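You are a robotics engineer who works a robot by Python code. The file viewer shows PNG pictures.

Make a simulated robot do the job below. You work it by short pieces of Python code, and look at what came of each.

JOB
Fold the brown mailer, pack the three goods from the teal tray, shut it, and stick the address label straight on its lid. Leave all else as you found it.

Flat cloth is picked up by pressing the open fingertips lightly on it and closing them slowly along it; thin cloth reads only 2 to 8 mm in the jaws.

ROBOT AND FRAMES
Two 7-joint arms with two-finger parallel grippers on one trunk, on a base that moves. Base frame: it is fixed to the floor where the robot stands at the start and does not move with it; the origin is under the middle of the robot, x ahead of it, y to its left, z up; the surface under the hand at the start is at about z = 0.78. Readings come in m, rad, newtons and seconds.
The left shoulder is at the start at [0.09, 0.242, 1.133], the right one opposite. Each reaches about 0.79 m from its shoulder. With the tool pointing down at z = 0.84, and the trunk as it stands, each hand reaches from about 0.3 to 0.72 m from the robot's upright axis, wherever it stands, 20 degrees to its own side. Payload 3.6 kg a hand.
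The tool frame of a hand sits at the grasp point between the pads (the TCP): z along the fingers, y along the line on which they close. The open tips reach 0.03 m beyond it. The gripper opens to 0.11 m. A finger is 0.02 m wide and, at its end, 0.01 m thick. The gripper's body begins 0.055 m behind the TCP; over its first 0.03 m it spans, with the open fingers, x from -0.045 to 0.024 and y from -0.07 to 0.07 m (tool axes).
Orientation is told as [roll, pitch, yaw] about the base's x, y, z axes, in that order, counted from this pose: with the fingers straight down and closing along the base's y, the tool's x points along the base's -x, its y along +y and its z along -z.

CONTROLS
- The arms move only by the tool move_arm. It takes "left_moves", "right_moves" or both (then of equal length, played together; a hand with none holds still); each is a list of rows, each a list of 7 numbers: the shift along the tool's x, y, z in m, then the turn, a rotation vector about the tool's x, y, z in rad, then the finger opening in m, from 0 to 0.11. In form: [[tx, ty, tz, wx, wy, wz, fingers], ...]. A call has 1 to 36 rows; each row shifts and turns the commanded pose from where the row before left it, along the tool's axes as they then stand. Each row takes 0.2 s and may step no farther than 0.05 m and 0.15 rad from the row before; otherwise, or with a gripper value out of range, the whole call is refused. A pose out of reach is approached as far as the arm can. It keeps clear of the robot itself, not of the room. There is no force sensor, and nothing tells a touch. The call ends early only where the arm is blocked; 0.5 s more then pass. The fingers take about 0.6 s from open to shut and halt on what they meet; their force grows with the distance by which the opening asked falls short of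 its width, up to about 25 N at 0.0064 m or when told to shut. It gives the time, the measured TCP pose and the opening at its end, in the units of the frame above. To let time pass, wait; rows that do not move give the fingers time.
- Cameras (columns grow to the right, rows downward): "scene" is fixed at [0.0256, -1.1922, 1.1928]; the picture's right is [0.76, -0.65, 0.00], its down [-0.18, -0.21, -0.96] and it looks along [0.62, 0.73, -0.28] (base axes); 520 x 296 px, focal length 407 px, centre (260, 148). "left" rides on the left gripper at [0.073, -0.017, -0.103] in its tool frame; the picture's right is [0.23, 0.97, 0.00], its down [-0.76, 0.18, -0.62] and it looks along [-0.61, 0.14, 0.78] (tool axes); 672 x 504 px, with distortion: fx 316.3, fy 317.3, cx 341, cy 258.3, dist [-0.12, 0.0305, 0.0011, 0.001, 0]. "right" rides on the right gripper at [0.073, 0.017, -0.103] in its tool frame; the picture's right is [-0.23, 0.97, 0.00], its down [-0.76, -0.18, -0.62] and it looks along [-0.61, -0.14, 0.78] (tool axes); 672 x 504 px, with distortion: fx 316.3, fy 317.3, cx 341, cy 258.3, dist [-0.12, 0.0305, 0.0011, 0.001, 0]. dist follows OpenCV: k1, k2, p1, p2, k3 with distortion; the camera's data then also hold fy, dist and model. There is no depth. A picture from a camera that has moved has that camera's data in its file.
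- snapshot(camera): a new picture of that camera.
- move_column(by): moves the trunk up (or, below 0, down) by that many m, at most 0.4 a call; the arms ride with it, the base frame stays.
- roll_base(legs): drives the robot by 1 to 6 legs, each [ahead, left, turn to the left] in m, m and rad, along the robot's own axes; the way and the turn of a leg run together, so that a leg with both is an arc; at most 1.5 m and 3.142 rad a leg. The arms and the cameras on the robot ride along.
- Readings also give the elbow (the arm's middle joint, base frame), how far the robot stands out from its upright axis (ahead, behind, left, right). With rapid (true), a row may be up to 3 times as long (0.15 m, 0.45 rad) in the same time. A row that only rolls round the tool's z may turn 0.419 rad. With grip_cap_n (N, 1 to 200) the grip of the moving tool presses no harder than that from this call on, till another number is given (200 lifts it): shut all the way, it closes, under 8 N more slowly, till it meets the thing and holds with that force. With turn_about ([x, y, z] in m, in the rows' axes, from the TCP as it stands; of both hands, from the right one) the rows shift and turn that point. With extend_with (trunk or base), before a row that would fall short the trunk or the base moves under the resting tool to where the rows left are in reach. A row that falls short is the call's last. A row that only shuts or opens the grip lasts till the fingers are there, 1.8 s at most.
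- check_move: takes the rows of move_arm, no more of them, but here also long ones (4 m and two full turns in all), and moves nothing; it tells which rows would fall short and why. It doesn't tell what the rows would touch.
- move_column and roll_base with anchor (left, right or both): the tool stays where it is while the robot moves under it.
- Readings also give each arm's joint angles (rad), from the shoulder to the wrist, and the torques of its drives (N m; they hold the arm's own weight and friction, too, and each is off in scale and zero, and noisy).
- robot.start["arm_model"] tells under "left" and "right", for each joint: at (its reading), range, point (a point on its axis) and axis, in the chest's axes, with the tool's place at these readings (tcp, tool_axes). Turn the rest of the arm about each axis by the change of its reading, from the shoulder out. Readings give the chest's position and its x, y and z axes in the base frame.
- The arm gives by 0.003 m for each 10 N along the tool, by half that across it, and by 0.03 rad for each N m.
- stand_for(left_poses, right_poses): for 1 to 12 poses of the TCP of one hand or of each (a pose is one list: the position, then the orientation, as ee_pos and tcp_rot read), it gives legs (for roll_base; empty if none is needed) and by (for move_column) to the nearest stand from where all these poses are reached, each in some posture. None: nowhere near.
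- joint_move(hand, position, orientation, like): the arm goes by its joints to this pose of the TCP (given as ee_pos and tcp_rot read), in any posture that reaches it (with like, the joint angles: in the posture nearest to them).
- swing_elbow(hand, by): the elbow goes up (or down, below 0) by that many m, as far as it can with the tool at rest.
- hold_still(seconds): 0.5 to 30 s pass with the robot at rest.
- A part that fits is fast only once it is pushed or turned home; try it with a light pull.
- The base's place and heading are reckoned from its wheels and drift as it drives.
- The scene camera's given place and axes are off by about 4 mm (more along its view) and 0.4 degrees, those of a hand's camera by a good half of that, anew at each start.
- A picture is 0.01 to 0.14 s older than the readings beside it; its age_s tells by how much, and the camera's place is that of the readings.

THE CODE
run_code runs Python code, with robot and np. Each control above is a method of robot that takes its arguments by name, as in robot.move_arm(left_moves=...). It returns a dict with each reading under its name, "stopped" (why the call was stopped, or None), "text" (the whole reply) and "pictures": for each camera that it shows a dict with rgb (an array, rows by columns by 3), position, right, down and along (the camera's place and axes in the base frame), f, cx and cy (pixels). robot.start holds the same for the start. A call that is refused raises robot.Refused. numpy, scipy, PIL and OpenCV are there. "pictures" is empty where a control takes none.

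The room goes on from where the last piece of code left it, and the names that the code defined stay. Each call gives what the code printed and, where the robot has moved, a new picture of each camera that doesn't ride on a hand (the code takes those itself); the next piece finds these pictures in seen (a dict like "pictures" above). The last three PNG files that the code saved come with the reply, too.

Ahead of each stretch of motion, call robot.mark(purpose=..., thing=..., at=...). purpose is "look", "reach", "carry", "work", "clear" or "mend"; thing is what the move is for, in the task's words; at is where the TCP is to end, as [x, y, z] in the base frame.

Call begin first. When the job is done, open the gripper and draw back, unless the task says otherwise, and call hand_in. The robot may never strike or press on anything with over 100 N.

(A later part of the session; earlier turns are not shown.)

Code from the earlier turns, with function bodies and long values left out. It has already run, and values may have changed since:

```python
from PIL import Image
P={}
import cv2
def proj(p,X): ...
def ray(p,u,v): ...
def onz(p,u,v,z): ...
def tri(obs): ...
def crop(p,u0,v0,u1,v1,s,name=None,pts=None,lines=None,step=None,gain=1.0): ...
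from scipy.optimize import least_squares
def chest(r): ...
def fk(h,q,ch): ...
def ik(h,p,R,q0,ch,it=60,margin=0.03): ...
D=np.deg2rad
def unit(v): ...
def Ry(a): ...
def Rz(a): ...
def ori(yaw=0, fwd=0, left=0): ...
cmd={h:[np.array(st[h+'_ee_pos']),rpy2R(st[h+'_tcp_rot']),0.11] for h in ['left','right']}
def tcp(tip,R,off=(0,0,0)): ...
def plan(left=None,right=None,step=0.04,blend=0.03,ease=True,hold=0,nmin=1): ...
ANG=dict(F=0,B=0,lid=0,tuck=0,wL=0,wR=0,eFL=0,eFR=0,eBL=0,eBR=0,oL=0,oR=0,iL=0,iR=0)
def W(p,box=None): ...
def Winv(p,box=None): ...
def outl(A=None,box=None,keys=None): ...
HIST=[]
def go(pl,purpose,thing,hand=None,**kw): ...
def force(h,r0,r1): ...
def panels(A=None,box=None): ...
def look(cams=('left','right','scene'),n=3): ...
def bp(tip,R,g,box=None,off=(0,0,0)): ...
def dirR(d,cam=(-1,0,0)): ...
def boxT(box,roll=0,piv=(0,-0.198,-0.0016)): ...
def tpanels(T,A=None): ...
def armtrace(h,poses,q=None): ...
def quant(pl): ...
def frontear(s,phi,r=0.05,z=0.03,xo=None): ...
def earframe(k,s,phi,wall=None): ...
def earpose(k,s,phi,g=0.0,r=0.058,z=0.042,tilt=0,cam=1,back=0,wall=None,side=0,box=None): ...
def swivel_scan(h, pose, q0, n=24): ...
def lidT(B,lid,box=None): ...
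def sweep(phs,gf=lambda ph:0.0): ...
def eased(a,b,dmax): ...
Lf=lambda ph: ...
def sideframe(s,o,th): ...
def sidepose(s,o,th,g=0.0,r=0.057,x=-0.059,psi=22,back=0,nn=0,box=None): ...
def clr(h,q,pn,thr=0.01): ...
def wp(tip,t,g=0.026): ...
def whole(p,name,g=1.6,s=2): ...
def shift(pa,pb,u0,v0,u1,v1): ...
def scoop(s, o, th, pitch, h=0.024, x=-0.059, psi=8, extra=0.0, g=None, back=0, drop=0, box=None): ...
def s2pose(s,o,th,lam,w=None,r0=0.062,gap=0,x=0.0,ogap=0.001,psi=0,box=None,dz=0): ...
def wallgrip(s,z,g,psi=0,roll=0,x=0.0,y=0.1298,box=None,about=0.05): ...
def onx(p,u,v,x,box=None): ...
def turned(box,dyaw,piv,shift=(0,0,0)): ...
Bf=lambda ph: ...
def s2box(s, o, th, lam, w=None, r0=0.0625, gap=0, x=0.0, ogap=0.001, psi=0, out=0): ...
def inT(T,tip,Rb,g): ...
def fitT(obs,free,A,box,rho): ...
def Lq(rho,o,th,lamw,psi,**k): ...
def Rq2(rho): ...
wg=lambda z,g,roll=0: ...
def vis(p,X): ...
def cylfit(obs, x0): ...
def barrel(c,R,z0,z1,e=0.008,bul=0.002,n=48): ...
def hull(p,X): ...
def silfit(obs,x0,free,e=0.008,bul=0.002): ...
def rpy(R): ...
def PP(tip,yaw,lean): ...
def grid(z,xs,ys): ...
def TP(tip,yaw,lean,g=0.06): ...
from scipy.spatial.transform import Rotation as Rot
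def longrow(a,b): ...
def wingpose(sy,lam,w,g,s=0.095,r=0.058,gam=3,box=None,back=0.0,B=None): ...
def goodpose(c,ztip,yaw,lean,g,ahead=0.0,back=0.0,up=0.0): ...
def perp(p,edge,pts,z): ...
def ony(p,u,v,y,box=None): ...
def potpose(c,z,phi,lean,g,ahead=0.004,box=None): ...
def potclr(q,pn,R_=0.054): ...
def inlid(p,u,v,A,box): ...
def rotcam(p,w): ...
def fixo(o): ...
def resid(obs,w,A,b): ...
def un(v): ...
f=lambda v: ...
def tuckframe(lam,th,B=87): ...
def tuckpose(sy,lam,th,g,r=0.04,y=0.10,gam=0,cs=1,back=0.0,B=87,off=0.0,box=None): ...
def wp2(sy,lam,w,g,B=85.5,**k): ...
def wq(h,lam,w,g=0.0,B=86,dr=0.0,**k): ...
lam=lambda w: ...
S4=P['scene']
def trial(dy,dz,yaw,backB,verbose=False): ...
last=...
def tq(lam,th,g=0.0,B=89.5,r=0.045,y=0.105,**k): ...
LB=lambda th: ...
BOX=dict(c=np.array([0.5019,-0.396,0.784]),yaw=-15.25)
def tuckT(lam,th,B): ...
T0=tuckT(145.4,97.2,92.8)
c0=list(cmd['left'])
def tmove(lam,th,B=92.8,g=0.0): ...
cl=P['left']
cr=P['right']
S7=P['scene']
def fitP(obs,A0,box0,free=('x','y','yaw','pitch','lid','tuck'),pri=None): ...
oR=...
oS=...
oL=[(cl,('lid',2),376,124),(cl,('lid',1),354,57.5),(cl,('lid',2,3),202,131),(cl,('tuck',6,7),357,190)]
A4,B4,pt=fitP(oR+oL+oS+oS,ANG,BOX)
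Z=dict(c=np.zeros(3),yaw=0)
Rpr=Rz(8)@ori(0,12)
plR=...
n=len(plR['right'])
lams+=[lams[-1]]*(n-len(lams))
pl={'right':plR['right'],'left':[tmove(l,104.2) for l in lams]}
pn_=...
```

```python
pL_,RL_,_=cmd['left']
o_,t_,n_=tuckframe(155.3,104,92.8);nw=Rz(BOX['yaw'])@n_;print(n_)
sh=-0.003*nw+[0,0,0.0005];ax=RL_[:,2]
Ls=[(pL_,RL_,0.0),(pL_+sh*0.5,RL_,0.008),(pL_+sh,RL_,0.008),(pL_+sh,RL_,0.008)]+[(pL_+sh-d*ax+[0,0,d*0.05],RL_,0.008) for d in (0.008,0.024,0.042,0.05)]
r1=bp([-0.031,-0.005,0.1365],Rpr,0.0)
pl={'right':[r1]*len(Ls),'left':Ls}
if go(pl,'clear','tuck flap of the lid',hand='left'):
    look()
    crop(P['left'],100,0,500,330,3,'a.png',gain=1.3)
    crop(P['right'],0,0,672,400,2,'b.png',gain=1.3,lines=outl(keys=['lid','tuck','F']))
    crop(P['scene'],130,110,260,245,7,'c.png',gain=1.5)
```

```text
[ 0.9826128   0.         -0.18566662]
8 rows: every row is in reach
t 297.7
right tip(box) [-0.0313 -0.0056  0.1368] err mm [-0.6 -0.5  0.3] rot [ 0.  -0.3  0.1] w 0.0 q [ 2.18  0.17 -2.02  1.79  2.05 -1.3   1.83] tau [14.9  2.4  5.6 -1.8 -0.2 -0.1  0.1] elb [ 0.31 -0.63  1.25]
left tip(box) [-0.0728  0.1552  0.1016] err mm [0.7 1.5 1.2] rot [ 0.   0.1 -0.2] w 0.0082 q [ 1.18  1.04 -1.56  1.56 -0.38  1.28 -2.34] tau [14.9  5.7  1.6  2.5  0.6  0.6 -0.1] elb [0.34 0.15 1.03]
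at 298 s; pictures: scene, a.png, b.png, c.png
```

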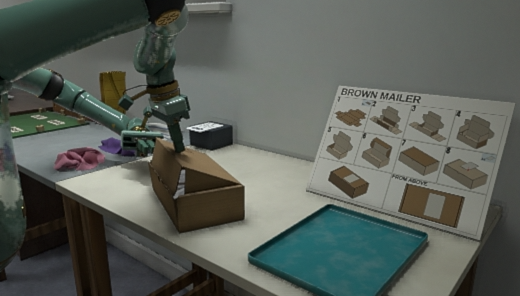

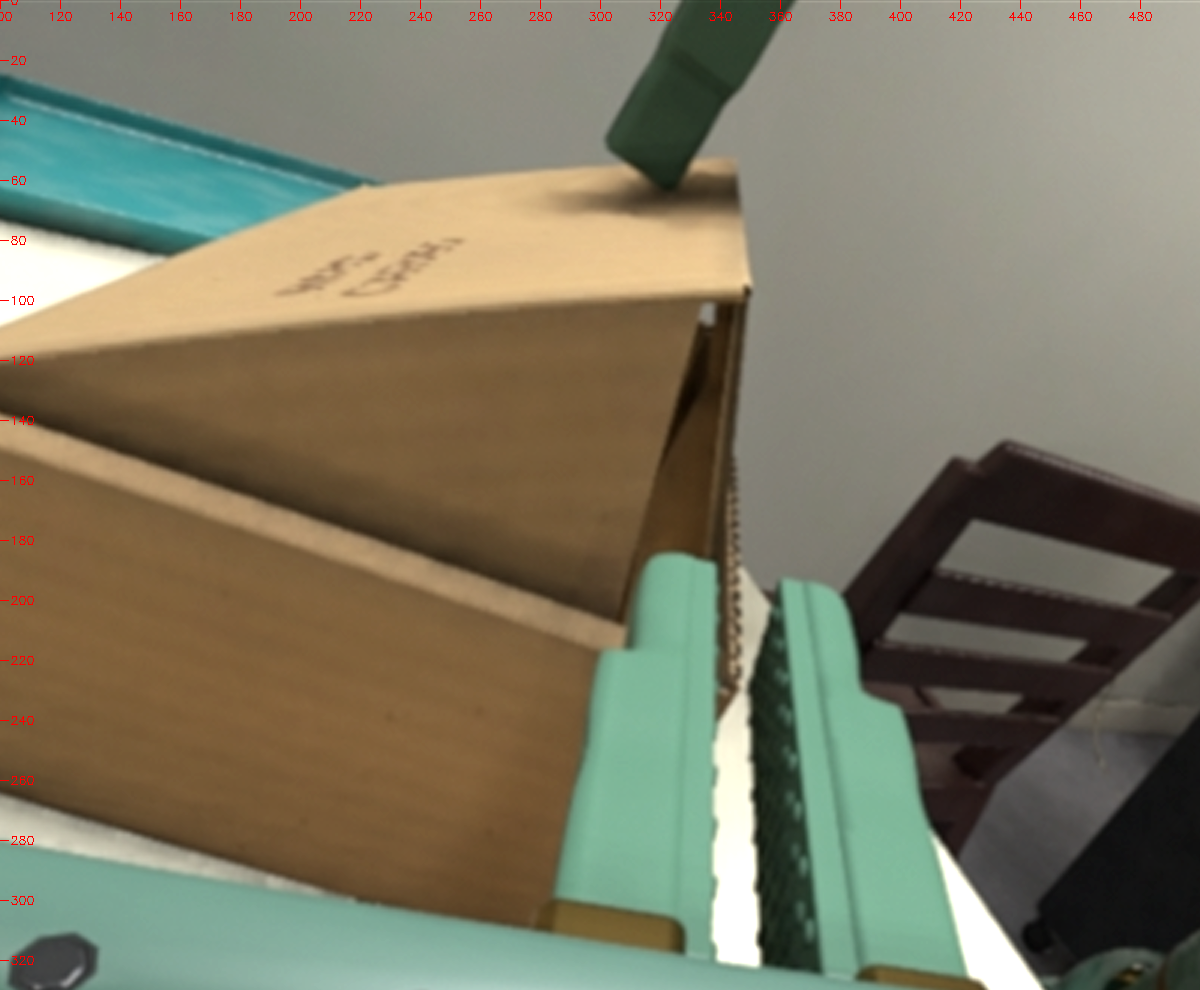

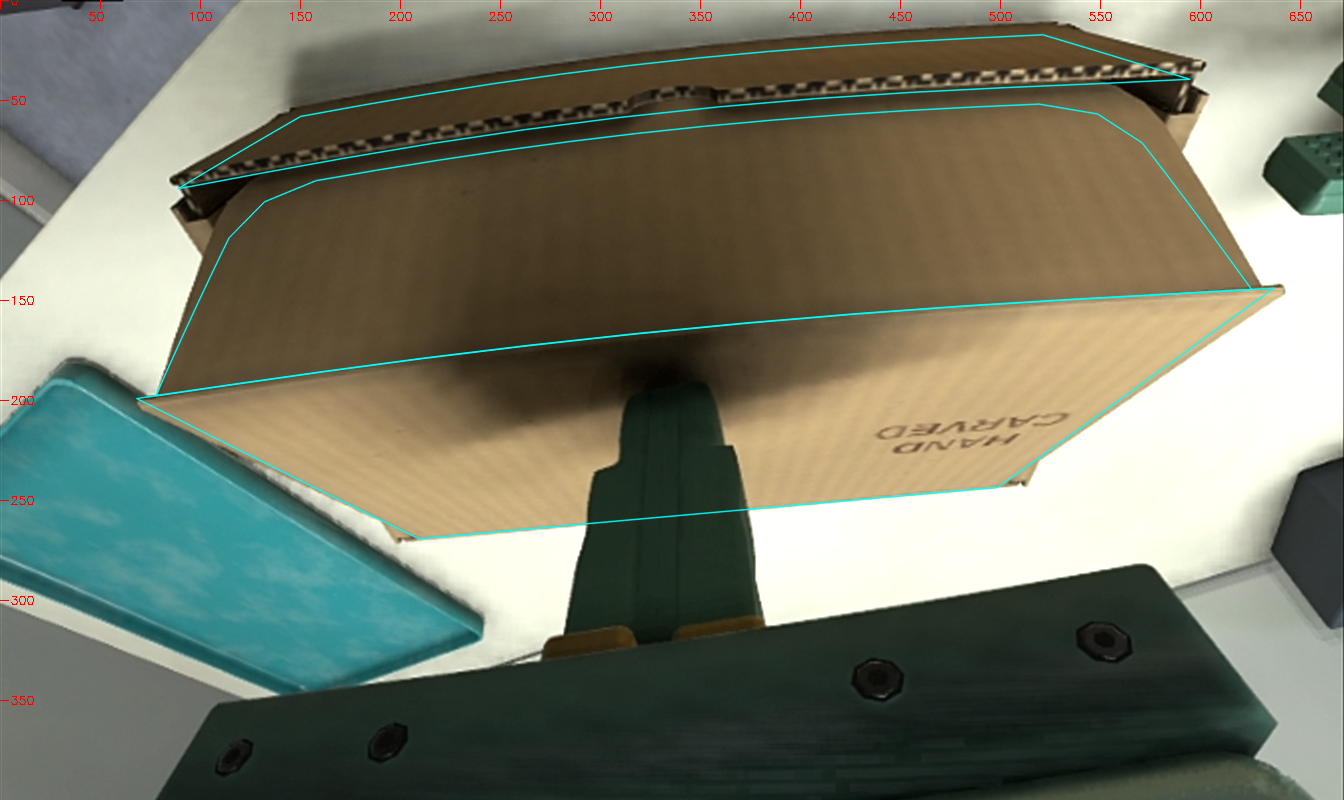

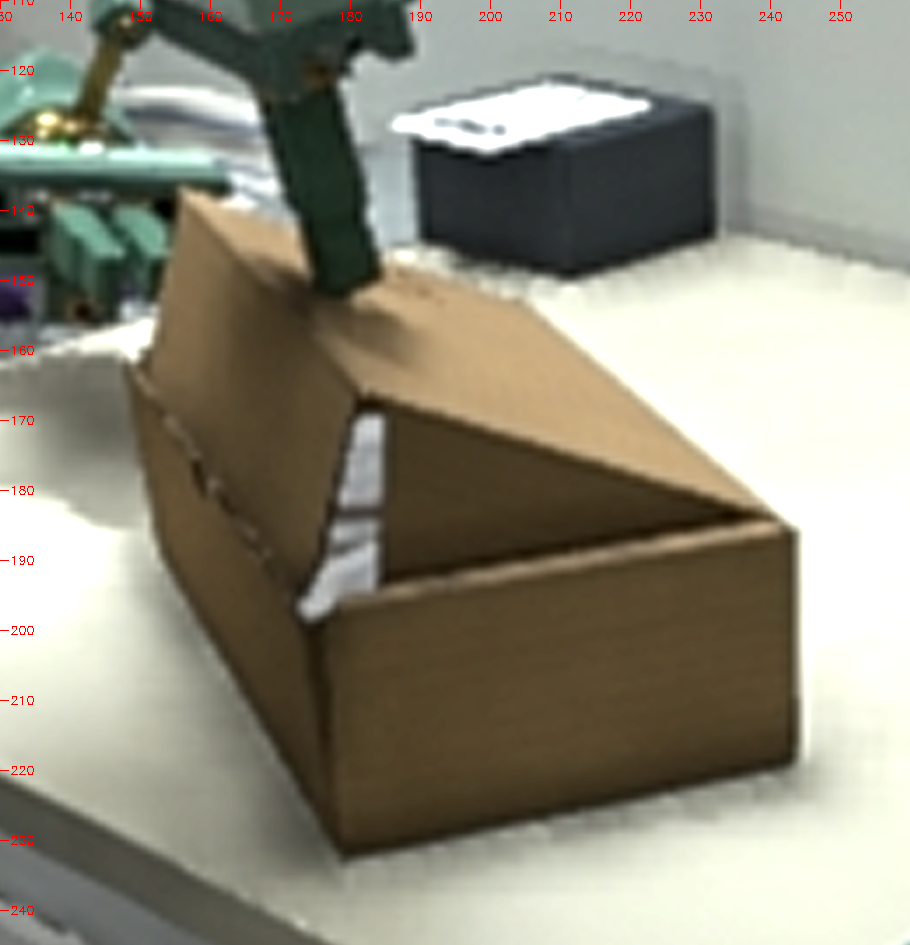

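```python
def rect(p,quad,w,h):
    # undistort-aware rectification of a planar quad given by its 4 corner pixels
    d=np.array([np.asarray(ray(p,*q)).ravel() for q in quad]);M=np.array([p['right'],p['down'],p['along']]);n=d@M.T;n=n[:,:2]/n[:,2:]
    m=0.25;H=cv2.getPerspectiveTransform(np.float32([[0,0],[1,0],[1,1],[0,1]]),np.float32(n))
    uu,vv=np.meshgrid(np.linspace(-m,1+m,w),np.linspace(-m,1+m,h));x=np.stack([uu,vv,np.ones_like(uu)],-1)@H.T
    X=p['position']+(x/x[...,2:])@M;q=proj(p,X.reshape(-1,3)).reshape(h,w,2).astype(np.float32)
    return cv2.remap(p['rgb'],q[...,0],q[...,1],cv2.INTER_CUBIC)
S0=HIST[72]['scene']
a_=rect(S0,[(406.3,183),(464.3,196.7),(456.3,227.5),(398,211)],900,560)
Image.fromarray(a_).save('a.png')
crop(S0,330,80,520,245,7,'b.png',gain=1.3)
LBL=[0.76,0.0,0.857]
for i,H in enumerate(HIST):
    for c,p in H.items():
        if c=='scene': continue
        v=vis(p,LBL)
        if v[0] and v[2]<0.4 and v[1][1]<330: print(i,c,p['position'].round(2),v[1],v[2])
```

```text
92 left [ 0.36 -0.26  0.93] [555. 279.] 0.394
at 298 s; pictures: a.png, b.png
```

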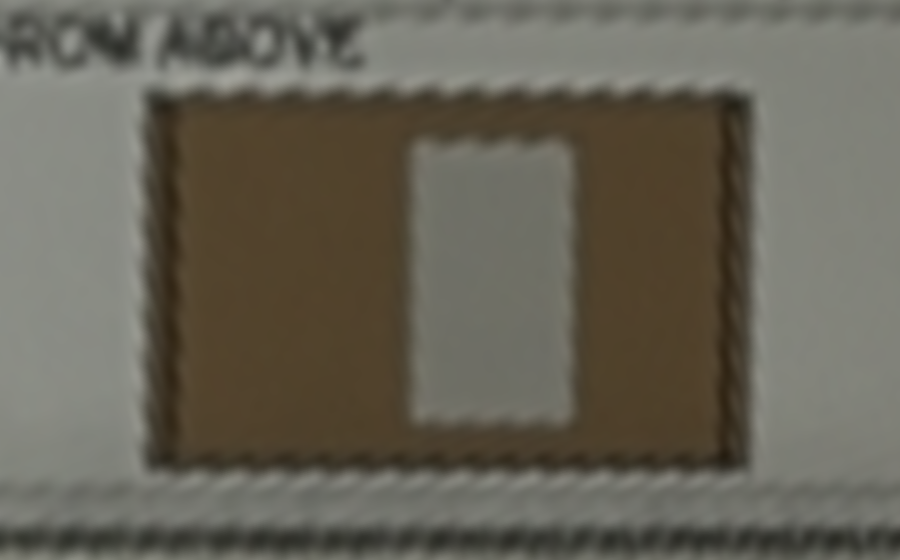

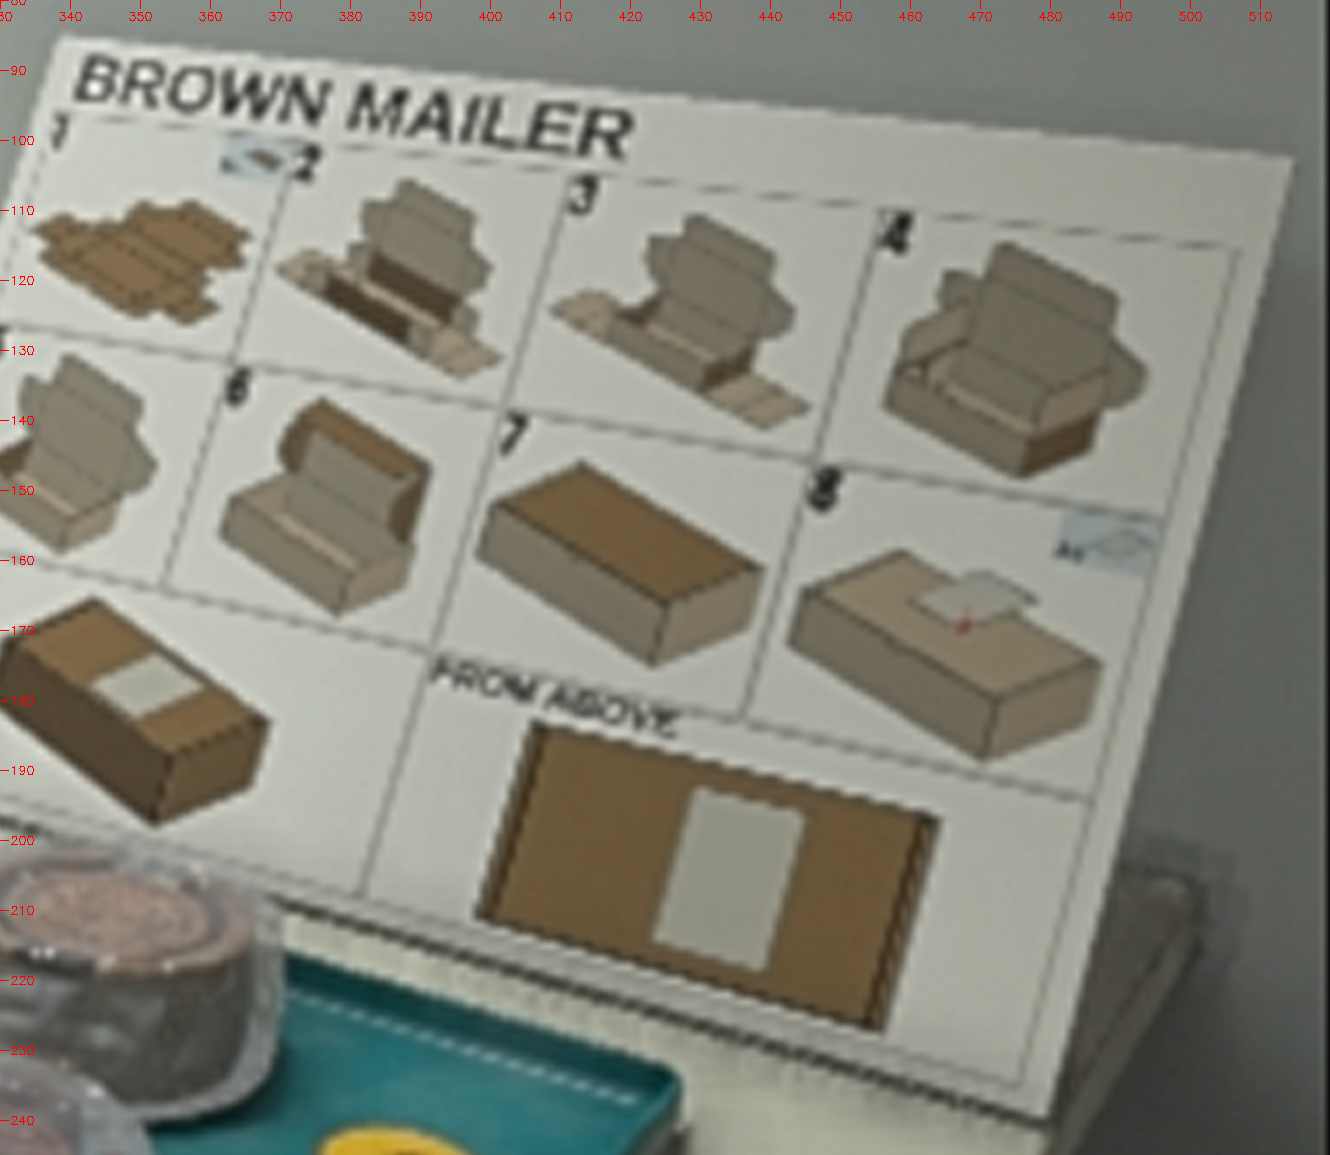

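```python
h91=HIST[91]['left'];h92=HIST[92]['left']
print(h91['position'],h92['position'])
crop(h92,480,210,620,300,9,'a.png',gain=1.0)
crop(h91,465,285,605,365,9,'b.png',gain=1.0)
crop(S4,175,110,245,160,18,'c.png',gain=1.0)
for i,H in enumerate(HIST):
    for c,p in H.items():
        if c=='scene': continue
        v=vis(p,LBL)
        if v[0] and v[2]<0.62 and v[1][1]<345 and p['position'][2]>0.9 and (i==0 or np.linalg.norm(p['position']-HIST[i-1].get(c,{'position':np.zeros(3)})['position'])>0.02): print(i,c,p['position'].round(2),v[1],v[2])
```

```text
[ 0.47315958 -0.29774788  1.08095904] [ 0.35845548 -0.26023622  0.93351461]
0 left [ 0.42 -0.26  1.18] [510. 301.] 0.47
4 right [ 0.29 -0.42  0.94] [650. 262.] 0.431
5 right [ 0.36 -0.43  0.94] [584. 293.] 0.457
6 right [ 0.31 -0.43  0.95] [570. 300.] 0.496
8 right [ 0.28 -0.44  0.94] [563. 309.] 0.519
9 right [ 0.26 -0.45  0.94] [562. 317.] 0.532
10 right [ 0.38 -0.43  0.92] [602. 297.] 0.428
12 right [ 0.3  -0.44  0.94] [572. 305.] 0.504
13 right [ 0.38 -0.43  0.92] [603. 299.] 0.427
15 right [ 0.3  -0.44  0.94] [570. 304.] 0.506
38 right [ 0.33 -0.5   0.91] [610. 291.] 0.485
48 right [ 0.36 -0.49  0.97] [595. 243.] 0.487
63 left [ 0.51 -0.38  0.9 ] [320. 326.] 0.448
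64 left [ 0.43 -0.19  0.91] [552. 344.] 0.307
83 right [ 0.38 -0.35  1.  ] [552. 285.] 0.437
91 left [ 0.47 -0.3   1.08] [550. 340.] 0.376
92 left [ 0.36 -0.26  0.93] [555. 279.] 0.394
96 right [ 0.28 -0.59  0.98] [643. 258.] 0.533
at 298 s; pictures: a.png, b.png, c.png
```

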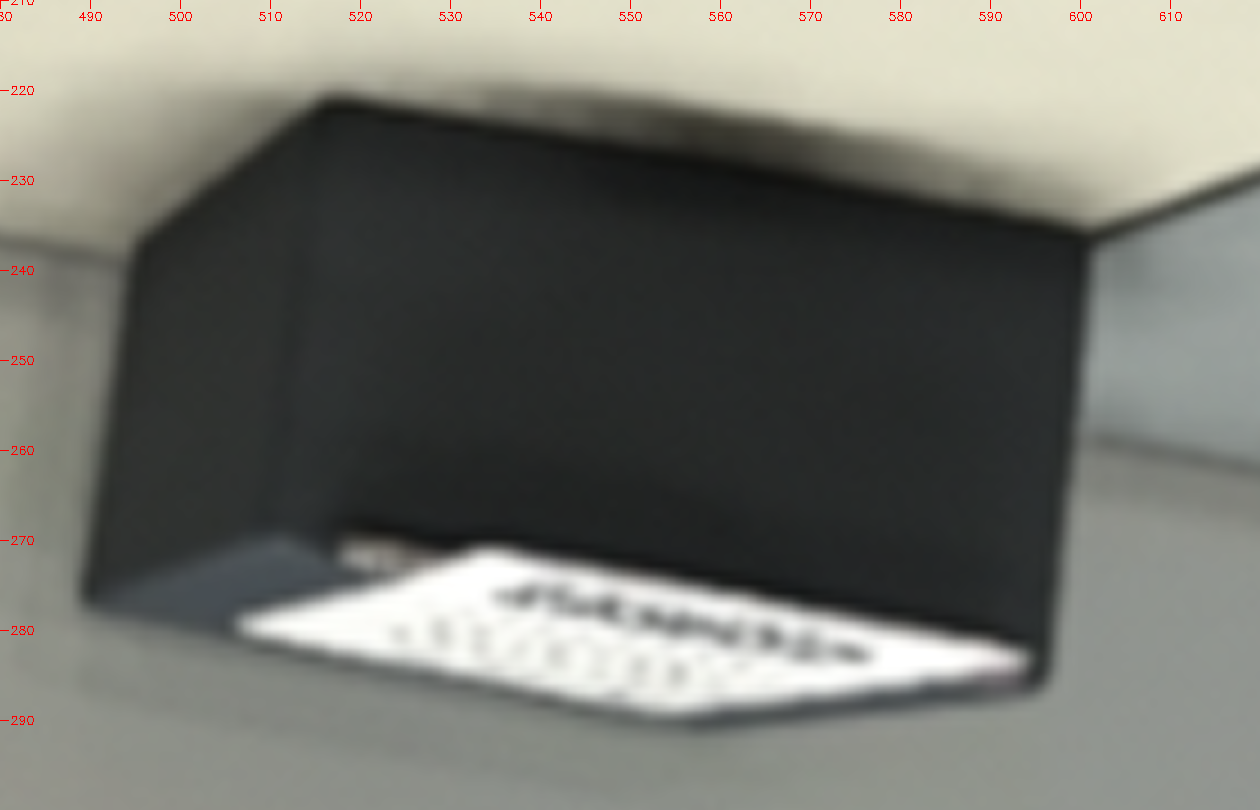

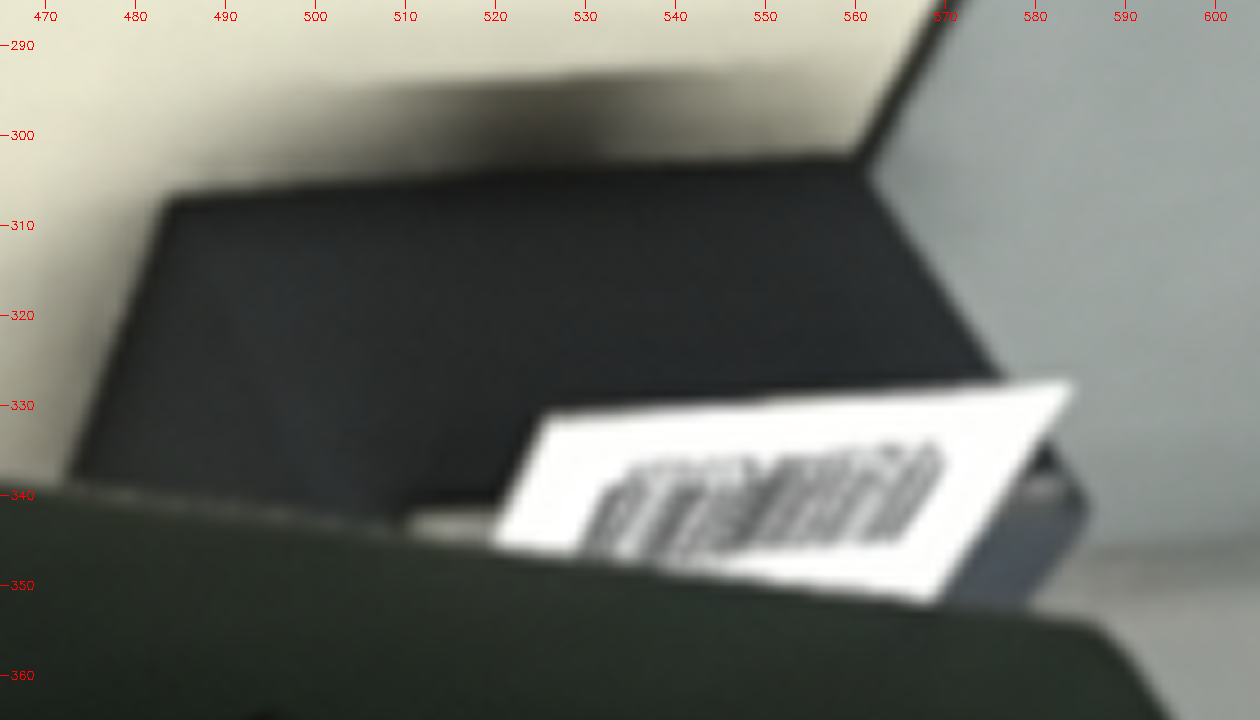

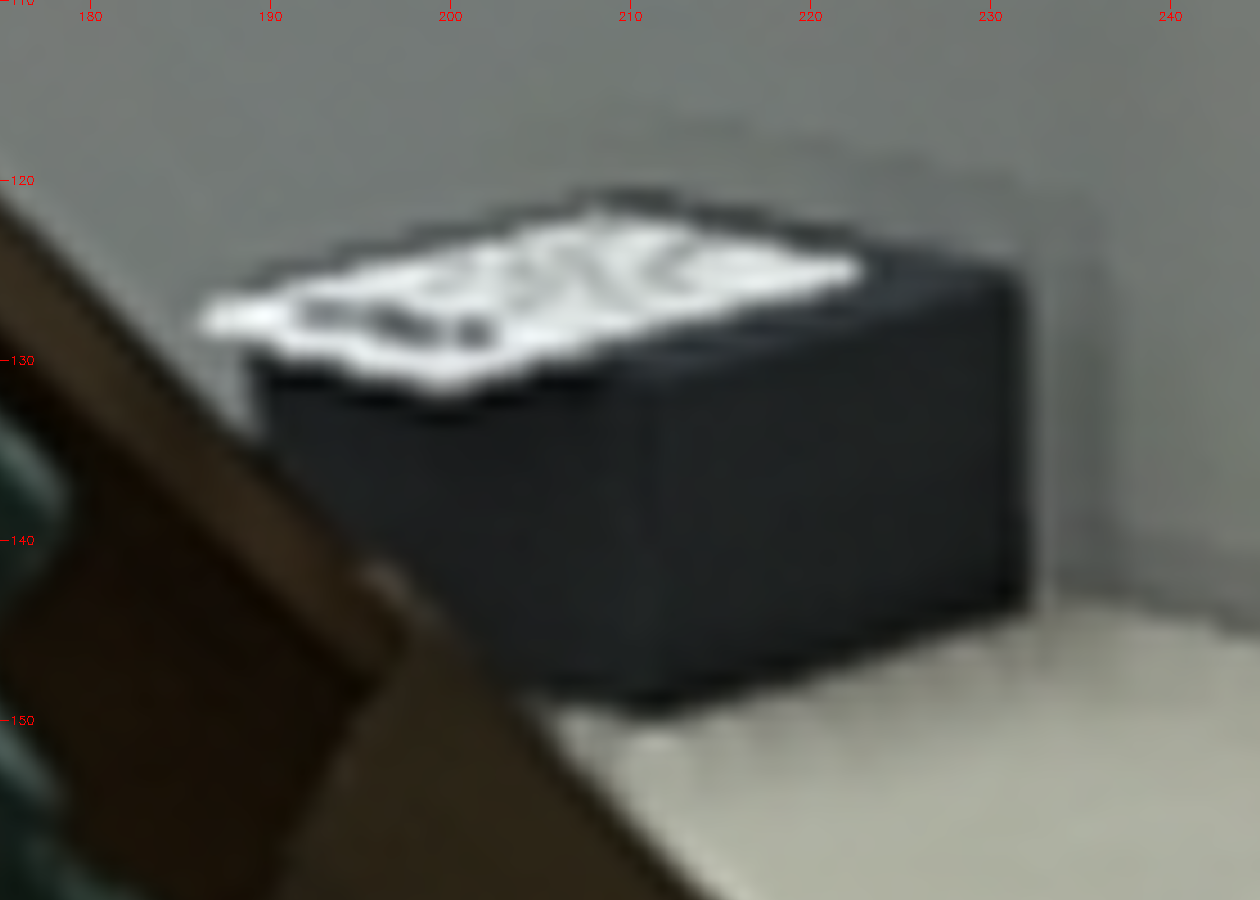

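```python
nr=tri([(h92,533,270.8),(h91,525.5,331),(S4,199.7,132.2)]);nl=tri([(h92,595.5,282.5),(h91,584.5,327.3),(S4,185.3,127.8)])
fr=tri([(h92,505.5,279.5),(S4,223.5,125)]);fl=tri([(h92,555,289.8),(S4,208.5,121.5)])
dr=tri([(h92,511,269.5),(S4,211,131)]);dl=tri([(h92,596.5,286),(h91,586.5,341)])
pr=tri([(h92,517.5,271),(h91,510.5,342.5)])
for n_,x in (('near R',nr),('near L',nl),('far R',fr),('far L',fl),('disp top R',dr),('disp top L',dl),('peel bar R',pr)): print(n_,x[0].round(4),[r.round(1) for r in x[1]])
print('bottom',onz(h92,516,220.7,0.7815),onz(h92,601,236,0.7815),onz(h91,483,306.5,0.7815),onz(h91,560,302,0.7815))
crop(HIST[0]['left'],450,250,580,345,9,'a.png')
```

```text
near R [ 0.7493 -0.0384  0.8535] [array([-0.7, -0.9]), array([0.9, 0. ]), array([ 0. , -0.2])]
near L [0.7386 0.0403 0.8539] [array([-1.1, -0. ]), array([1.1, 0.9]), array([-0.2,  0.4])]
far R [ 0.8684 -0.014   0.8552] [array([0.1, 0.5]), array([0. , 0.2])]
far L [0.8563 0.066  0.8562] [array([0.1, 0.5]), array([0. , 0.2])]
disp top R [ 0.7913 -0.0455  0.8513] [array([0. , 0.3]), array([0. , 0.1])]
disp top L [0.7676 0.0656 0.8514] [array([-0.8, -0.6]), array([1. , 0.2])]
peel bar R [ 0.7729 -0.0469  0.854 ] [array([-0.9, -0.6]), array([1.2, 0.2])]
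bottom [ 0.7872774  -0.05023896  0.7815    ] [0.76811212 0.06627528 0.7815    ] [ 0.78608375 -0.05468435  0.7815    ] [0.7670073  0.06308283 0.7815    ]
at 298 s; pictures: a.png
```

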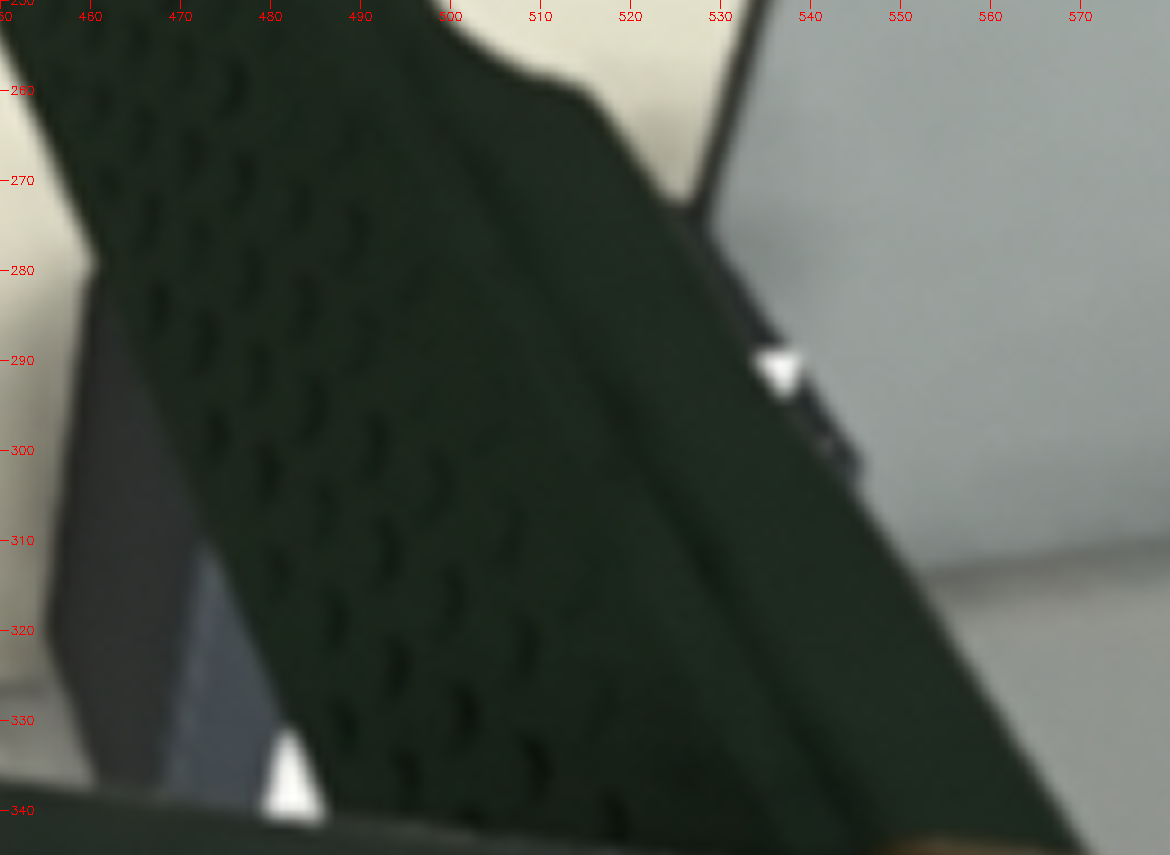

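```python
LY=9.7;LN=np.array([0.744,0.001,0.8538]);ld_=Rz(LY)@np.array([1.,0,0])
def hor(yaw,pitch,side=-1):
    d=Rz(yaw)@np.array([np.cos(D(pitch)),0,-np.sin(D(pitch))]);return dirR(d,Rz(yaw)@np.array([0,side,0.]))
def lp(tip,yaw,pitch,g,side=-1):
    R=hor(yaw,pitch,side);return (tcp(tip,R),R,g)
ch=chest(last)
for side in (-1,1):
  for pitch in (12,25):
    a=lp(LN+0.019*ld_,LY,pitch,0.02,side);b=lp(W([-0.04,-0.02,0.105]),BOX['yaw'],pitch,0,side)
    print('side',side,'pitch',pitch)
    for seed in ([1.5,0.9,-1.9,1.5,0.5,-0.8,1.0],[1.5,0.9,-1.9,1.5,0.5,-0.8,-1.5],[1.5,0.9,-1.9,1.5,-2.4,0.8,1.0],[1.5,0.9,-1.9,1.5,-2.4,0.8,-1.5]):
        q,e=ik('left',a[0],a[1],np.array(seed),ch)
        if e>1e-3: continue
        q1=q.copy();mx=0
        sv=list(cmd['left']);cmd['left']=list(a);pl=plan(left=[b]);cmd['left']=sv
        for p,R,g in pl['left']: q,e=ik('left',p,R,q,ch);mx=max(mx,e)
        print('  ',q1.round(2),fk('left',q1,ch)[2][3].round(2),'->',q.round(2),fk('left',q,ch)[2][3].round(2),fk('left',q,ch)[2][5].round(2),round(mx,4))
```

```text
side -1 pitch 12
   [ 0.55  0.64 -0.37  1.51 -0.23 -0.81  2.97] [0.28 0.08 0.9 ] -> [ 0.25  0.   -1.    2.05 -0.62 -1.39  2.87] [ 0.16 -0.1   0.82] [ 0.25 -0.35  0.93] 0.0
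   [ 1.67  0.89 -2.24  1.51  0.1  -1.22 -2.06] [0.39 0.11 1.09] -> [ 1.21  0.17 -1.83  2.05  0.53 -2.44 -2.09] [ 0.4  -0.1   0.96] [ 0.25 -0.35  0.93] 0.0
side -1 pitch 25
   [ 0.74  0.82 -0.63  1.55  0.27 -1.04  2.97] [0.32 0.12 0.95] -> [ 0.44  0.01 -1.04  2.11 -0.12 -1.84  2.97] [ 0.22 -0.11  0.83] [ 0.27 -0.35  0.98] 0.0002
   [ 1.81  0.92 -2.27  1.55  0.35 -1.   -2.36] [0.39 0.12 1.12] -> [ 1.45  0.14 -1.86  2.11  1.   -2.44 -1.91] [ 0.43 -0.12  1.03] [ 0.27 -0.35  0.98] 0.0
side 1 pitch 12
   [ 1.51  0.95 -1.98  1.51  0.03 -1.18  0.93] [0.38 0.12 1.07] -> [ 1.11  0.19 -1.74  2.05  0.36 -2.35  0.87] [ 0.38 -0.09  0.94] [ 0.25 -0.35  0.93] 0.0
   [ 0.85  0.91 -0.98  1.51 -0.15 -1.    0.37] [0.32 0.13 0.98] -> [ 0.61  0.17 -1.31  2.05 -0.26 -1.84  0.17] [ 0.27 -0.07  0.85] [ 0.25 -0.35  0.93] 0.0
side 1 pitch 25
   [ 1.68  0.97 -2.05  1.55  0.35 -1.01  0.65] [0.38 0.13 1.1 ] -> [ 1.3   0.17 -1.74  2.11  0.87 -2.44  1.06] [ 0.41 -0.1   0.99] [ 0.27 -0.35  0.98] 0.0
   [ 1.06  0.98 -1.16  1.55  0.31 -1.03  0.18] [0.34 0.14 1.02] -> [ 0.81  0.16 -1.34  2.11  0.3  -2.19  0.37] [ 0.32 -0.09  0.88] [ 0.27 -0.35  0.98] 0.0
at 298 s; pictures: none, as the robot has not moved
```

```python
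def handpts(h,pose):
    p,R,g=pose;pts=[]
    for z in (0.03,0.0,-0.05):
        for y in (-g/2-0.015,g/2+0.015):
            for x in (-0.01,0.01): pts.append([x,y,z])
    for z in (-0.055,-0.1):
        for y in (-0.063,0.063):
            for x in (-0.024,0.024): pts.append([x,y,z])
    for y in (-0.02,0.02): pts+=[[-0.046,y,-0.07],[-0.046,y,-0.11]]
    sg=-1 if h=='left' else 1
    for d in ([0.06,0,-0.092],[0.097,0,-0.1],[0.097,0,-0.13]):
        for y in (0.0,0.034): pts.append([d[0],sg*y,d[2]])
    return p+np.array(pts)@R.T
qc=np.array(last['left_joint angles'])
pre=lp(LN-0.045*ld_+[0,0,0.02],LY,12,0.025);qp,e=ik('left',pre[0],pre[1],np.array([1.6,0.9,-2.1,1.6,0.1,-1.2,-2.06]),ch);print(qp.round(2),e)
def line(qa,qb):
    for t in np.linspace(0,1,9):
        p,R,pts,_=fk('left',qa+(qb-qa)*t,ch);H=handpts('left',(p,R,0.02));c=clr('left',(p,R,0.02),panels(),0.1)
        print(round(t,2),(p+0.03*R[:,2]).round(3),'lowest',H[:,2].min().round(3),'wr',pts[5].round(2),min(c.items(),key=lambda x:x[1]) if c else '')
line(qc,qp)
pL_,RL_,_=cmd['left']
for dz,yaw,pit in ((0.09,40,15),(0.07,45,10)):
    tip=np.array([0.60,-0.16,0.886+dz]);Ra=Rz(yaw)@Rot.from_rotvec(RL_[:,1]*0).as_matrix()@RL_
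    ax=np.cross([0,0,1.],Ra[:,2]);Ra=Rot.from_rotvec(unit(ax)*D(pit)).as_matrix()@Ra
    A_=(tcp(tip,Ra),Ra,0.02);pl=plan(left=[A_]);q=qc.copy()
    for p,R,g in pl['left']: q,e=ik('left',p,R,q,ch)
    print(dz,yaw,pit,Ra[:,2].round(2),q.round(2),len(pl['left']));line(q,qp)
```

```text
[ 1.64  1.06 -2.13  1.83  0.13 -1.43 -2.14] 8.01463549673281e-05
Traceback (most recent call last):
  File "code213", line 18, in line
    p,R,pts,_=fk('left',qa+(qb-qa)*t,ch);H=handpts('left',(p,R,0.02));c=clr('left',(p,R,0.02),panels(),0.1)
                                                                        ~~~^^^^^^^^^^^^^^^^^^^^^^^^^^^^^^^^
  File "code83", line 12, in clr
    o=clear(h,q,pn,thr,extra=TABLE);return {k:v for k,v in o.items() if not k.endswith('-table')}
  File "code38", line 32, in clear
    for n,X in handpts(h,w).items():
               ~~~~~~~^^^^^
  File "code213", line 2, in handpts
    p,R,g=pose;pts=[]
    ^^^^^
TypeError: cannot unpack non-iterable float object
at 298 s; pictures: none, as the robot has not moved
```

```python
import linecache
hullpts=handpts
srcs={k:''.join(v[2]) for k,v in linecache.cache.items() if k.startswith('code') and len(v)>2}
ks=[k for k in srcs if 'def handpts' in srcs[k]];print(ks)
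import ast
k=[k for k in ks if 'def handpts(h,pose)' not in srcs[k]][-1]
for node in ast.parse(srcs[k]).body:
    if isinstance(node,ast.FunctionDef) and node.name=='handpts':
        s_=ast.get_source_segment(srcs[k],node);print(s_);exec(s_)
# names defined twice in this context
names={}
for k in srcs:
    try:
        for node in ast.parse(srcs[k]).body:
            if isinstance(node,ast.FunctionDef): names.setdefault(node.name,[]).append(k)
    except Exception as e: pass
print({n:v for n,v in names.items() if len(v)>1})
print(clr('left',cmd['left'],panels(),0.04))
```

```text
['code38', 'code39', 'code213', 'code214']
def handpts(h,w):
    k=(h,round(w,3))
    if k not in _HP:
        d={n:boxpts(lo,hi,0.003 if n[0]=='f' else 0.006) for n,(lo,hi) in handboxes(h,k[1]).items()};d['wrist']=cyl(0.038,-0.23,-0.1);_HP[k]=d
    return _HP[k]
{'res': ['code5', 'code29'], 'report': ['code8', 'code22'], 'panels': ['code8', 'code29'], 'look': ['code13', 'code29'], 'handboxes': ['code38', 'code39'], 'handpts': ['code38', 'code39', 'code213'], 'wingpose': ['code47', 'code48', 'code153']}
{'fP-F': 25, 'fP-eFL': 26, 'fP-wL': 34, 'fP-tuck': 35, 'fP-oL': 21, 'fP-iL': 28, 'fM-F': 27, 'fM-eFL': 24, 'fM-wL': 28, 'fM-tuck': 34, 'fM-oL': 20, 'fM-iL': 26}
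at 298 s; pictures: none, as the robot has not moved
```

```python
def line(qa,qb):
    for t in np.linspace(0,1,9):
        p,R,pts,_=fk('left',qa+(qb-qa)*t,ch);H=hullpts('left',(p,R,0.02));c=clr('left',(p,R,0.02),panels(),0.1)
        print(round(t,2),(p+0.03*R[:,2]).round(3),'lowest',H[:,2].min().round(3),'wr',pts[5].round(2),min(c.items(),key=lambda x:x[1]) if c else '')
line(qc,qp)
pL_,RL_,_=cmd['left']
for dz,yaw,pit in ((0.07,35,12),(0.05,45,18)):
    tip=np.array([0.58,-0.17,0.886+dz]);Ra=Rz(yaw)@RL_
    ax=np.cross([0,0,1.],Ra[:,2]);Ra=Rot.from_rotvec(unit(ax)*D(pit)).as_matrix()@Ra
    A_=(tcp(tip,Ra),Ra,0.02);pl=plan(left=[A_]);q=qc.copy()
    for p,R,g in pl['left']: q,e=ik('left',p,R,q,ch)
    print(dz,yaw,pit,Ra[:,2].round(2),q.round(2),len(pl['left']));line(q,qp)
```

```text
0.0 [ 0.472 -0.226  0.885] lowest 0.836 wr [ 0.53 -0.01  0.88] ('fM-oL', 22)
0.12 [ 0.507 -0.236  0.849] lowest 0.821 wr [ 0.52 -0.02  0.89] ('fP-oL', 14)
0.25 [ 0.547 -0.232  0.818] lowest 0.806 wr [ 0.52 -0.03  0.89] ('body-tabletop', 17)
0.38 [ 0.588 -0.213  0.797] lowest 0.782 wr [ 0.52 -0.03  0.9 ] ('fP-tabletop', 1)
0.5 [ 0.627 -0.182  0.787] lowest 0.768 wr [ 0.51 -0.04  0.9 ] ('fP-tabletop', 0)
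0.62 [ 0.66  -0.141  0.789] lowest 0.768 wr [ 0.51 -0.04  0.91] ('fP-tabletop', 0)
0.75 [ 0.684 -0.095  0.805] lowest 0.782 wr [ 0.5  -0.04  0.91] ('body-tabletop', 1)
0.88 [ 0.698 -0.048  0.834] lowest 0.804 wr [ 0.49 -0.04  0.92] ('body-tabletop', 19)
1.0 [ 0.7   -0.007  0.874] lowest 0.83 wr [ 0.49 -0.04  0.92] ('body-tabletop', 49)
0.07 35 12 [ 0.34 -0.92 -0.2 ] [ 1.36  1.34 -1.52  1.87 -0.16  0.51 -1.82] 6
0.0 [ 0.58  -0.17   0.956] lowest 0.929 wr [0.51 0.03 1.  ] 
0.12 [ 0.609 -0.163  0.924] lowest 0.909 wr [0.5  0.02 0.99] 
0.25 [ 0.634 -0.149  0.896] lowest 0.883 wr [0.5  0.01 0.98] ('body-tabletop', 95)
0.38 [ 0.655 -0.13   0.873] lowest 0.856 wr [ 0.5  -0.    0.97] ('body-tabletop', 69)
0.5 [ 0.672 -0.106  0.856] lowest 0.836 wr [ 0.5  -0.01  0.95] ('body-tabletop', 48)
0.62 [ 0.685 -0.08   0.848] lowest 0.825 wr [ 0.5  -0.02  0.95] ('body-tabletop', 35)
0.75 [ 0.694 -0.053  0.848] lowest 0.82 wr [ 0.49 -0.03  0.94] ('body-tabletop', 31)
0.88 [ 0.699 -0.028  0.856] lowest 0.821 wr [ 0.49 -0.04  0.93] ('body-tabletop', 36)
1.0 [ 0.7   -0.007  0.874] lowest 0.83 wr [ 0.49 -0.04  0.92] ('body-tabletop', 49)
0.05 45 18 [ 0.48 -0.82 -0.31] [ 1.47  1.36 -1.67  2.01 -0.15  0.15 -1.61] 8
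0.0 [ 0.58  -0.17   0.936] lowest 0.92 wr [0.47 0.01 1.  ] 
0.12 [ 0.607 -0.156  0.913] lowest 0.903 wr [0.48 0.   0.99] 
0.25 [ 0.63  -0.139  0.892] lowest 0.878 wr [ 0.48 -0.    0.98] ('body-tabletop', 92)
0.38 [ 0.65  -0.118  0.875] lowest 0.858 wr [ 0.48 -0.01  0.97] ('body-tabletop', 70)
0.5 [ 0.666 -0.095  0.863] lowest 0.842 wr [ 0.48 -0.02  0.96] ('body-tabletop', 52)
0.62 [ 0.679 -0.071  0.856] lowest 0.833 wr [ 0.48 -0.03  0.95] ('body-tabletop', 40)
0.75 [ 0.689 -0.048  0.856] lowest 0.825 wr [ 0.49 -0.03  0.94] ('body-tabletop', 36)
0.88 [ 0.696 -0.026  0.862] lowest 0.824 wr [ 0.49 -0.04  0.93] ('body-tabletop', 39)
1.0 [ 0.7   -0.007  0.874] lowest 0.83 wr [ 0.49 -0.04  0.92] ('body-tabletop', 49)
at 298 s; pictures: none, as the robot has not moved
```

```python
tip=np.array([0.58,-0.17,0.96]);Ra=Rz(35)@RL_;ax=np.cross([0,0,1.],Ra[:,2]);Ra=Rot.from_rotvec(unit(ax)*D(12)).as_matrix()@Ra
A_=(tcp(tip,Ra),Ra,0.025)
mid=(pL_-0.015*RL_[:,2]+[0.015,0,0.03],Rz(8)@RL_,0.012)
lams=eased(154,181.5,3.5)
Rs_=[bp([0.074+0.124*np.cos(D(l))+0.0095,-0.005,0.0786+0.124*np.sin(D(l))+0.0035-0.002*(l-154)/27.5],Rpr,0.0) for l in lams]
Rs_+=[Rs_[-1]]*2
plL=plan(left=[mid,A_],nmin=len(Rs_))
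print(len(Rs_),len(plL['left']),[Winv(q_[0]+0.03*q_[1][:,2]).round(4) for q_ in (Rs_[0],Rs_[-1])])
pl={'left':plL['left'],'right':Rs_}
print([clr('left',q_,panels(),0.03) for q_ in pl['left'][:4]])
r0_=last
if len(Rs_)==len(plL['left']) and go(pl,'work','press the lid shut',hand='right'):
    print(force('right',r0_,last));ANG.update(B=90,lid=91,tuck=88)
    look()
    crop(P['right'],0,0,672,400,2,'b.png',gain=1.2,lines=outl(keys=['lid','F']))
    crop(P['scene'],130,110,260,245,7,'c.png',gain=1.5)
    crop(P['left'],0,0,672,400,2,'a.png',gain=1.1)
```

```text
12 12 [array([-0.0294, -0.005 ,  0.1332]), array([-0.0405, -0.005 ,  0.0769])]
[{'fP-oL': 28, 'fM-oL': 27}, {}, {}, {}]
12 rows: every row is in reach
t 300.5
left tip(box) [0.0161 0.2381 0.1766] err mm [ 0.  -0.5  0.6] rot [-0.   0.   0.1] w 0.0241 q [ 1.33  1.33 -1.48  1.86 -0.18  0.51 -1.8 ] tau [12.   5.6  2.4  1.7  0.4  0.2 -0.2] elb [0.29 0.2  1.1 ]
right tip(box) [-0.0412 -0.004   0.0772] err mm [-0.6  1.2  0.3] rot [-0.  -0.1 -0.1] w 0.0 q [ 2.08  0.13 -2.1   1.8   1.88 -1.21  1.9 ] tau [14.   2.   5.  -1.2 -0.2 -0.   0.1] elb [ 0.32 -0.62  1.22]
[-0.58032453 -0.40642551  2.92633636]
at 300 s; pictures: scene, b.png, c.png, a.png
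```

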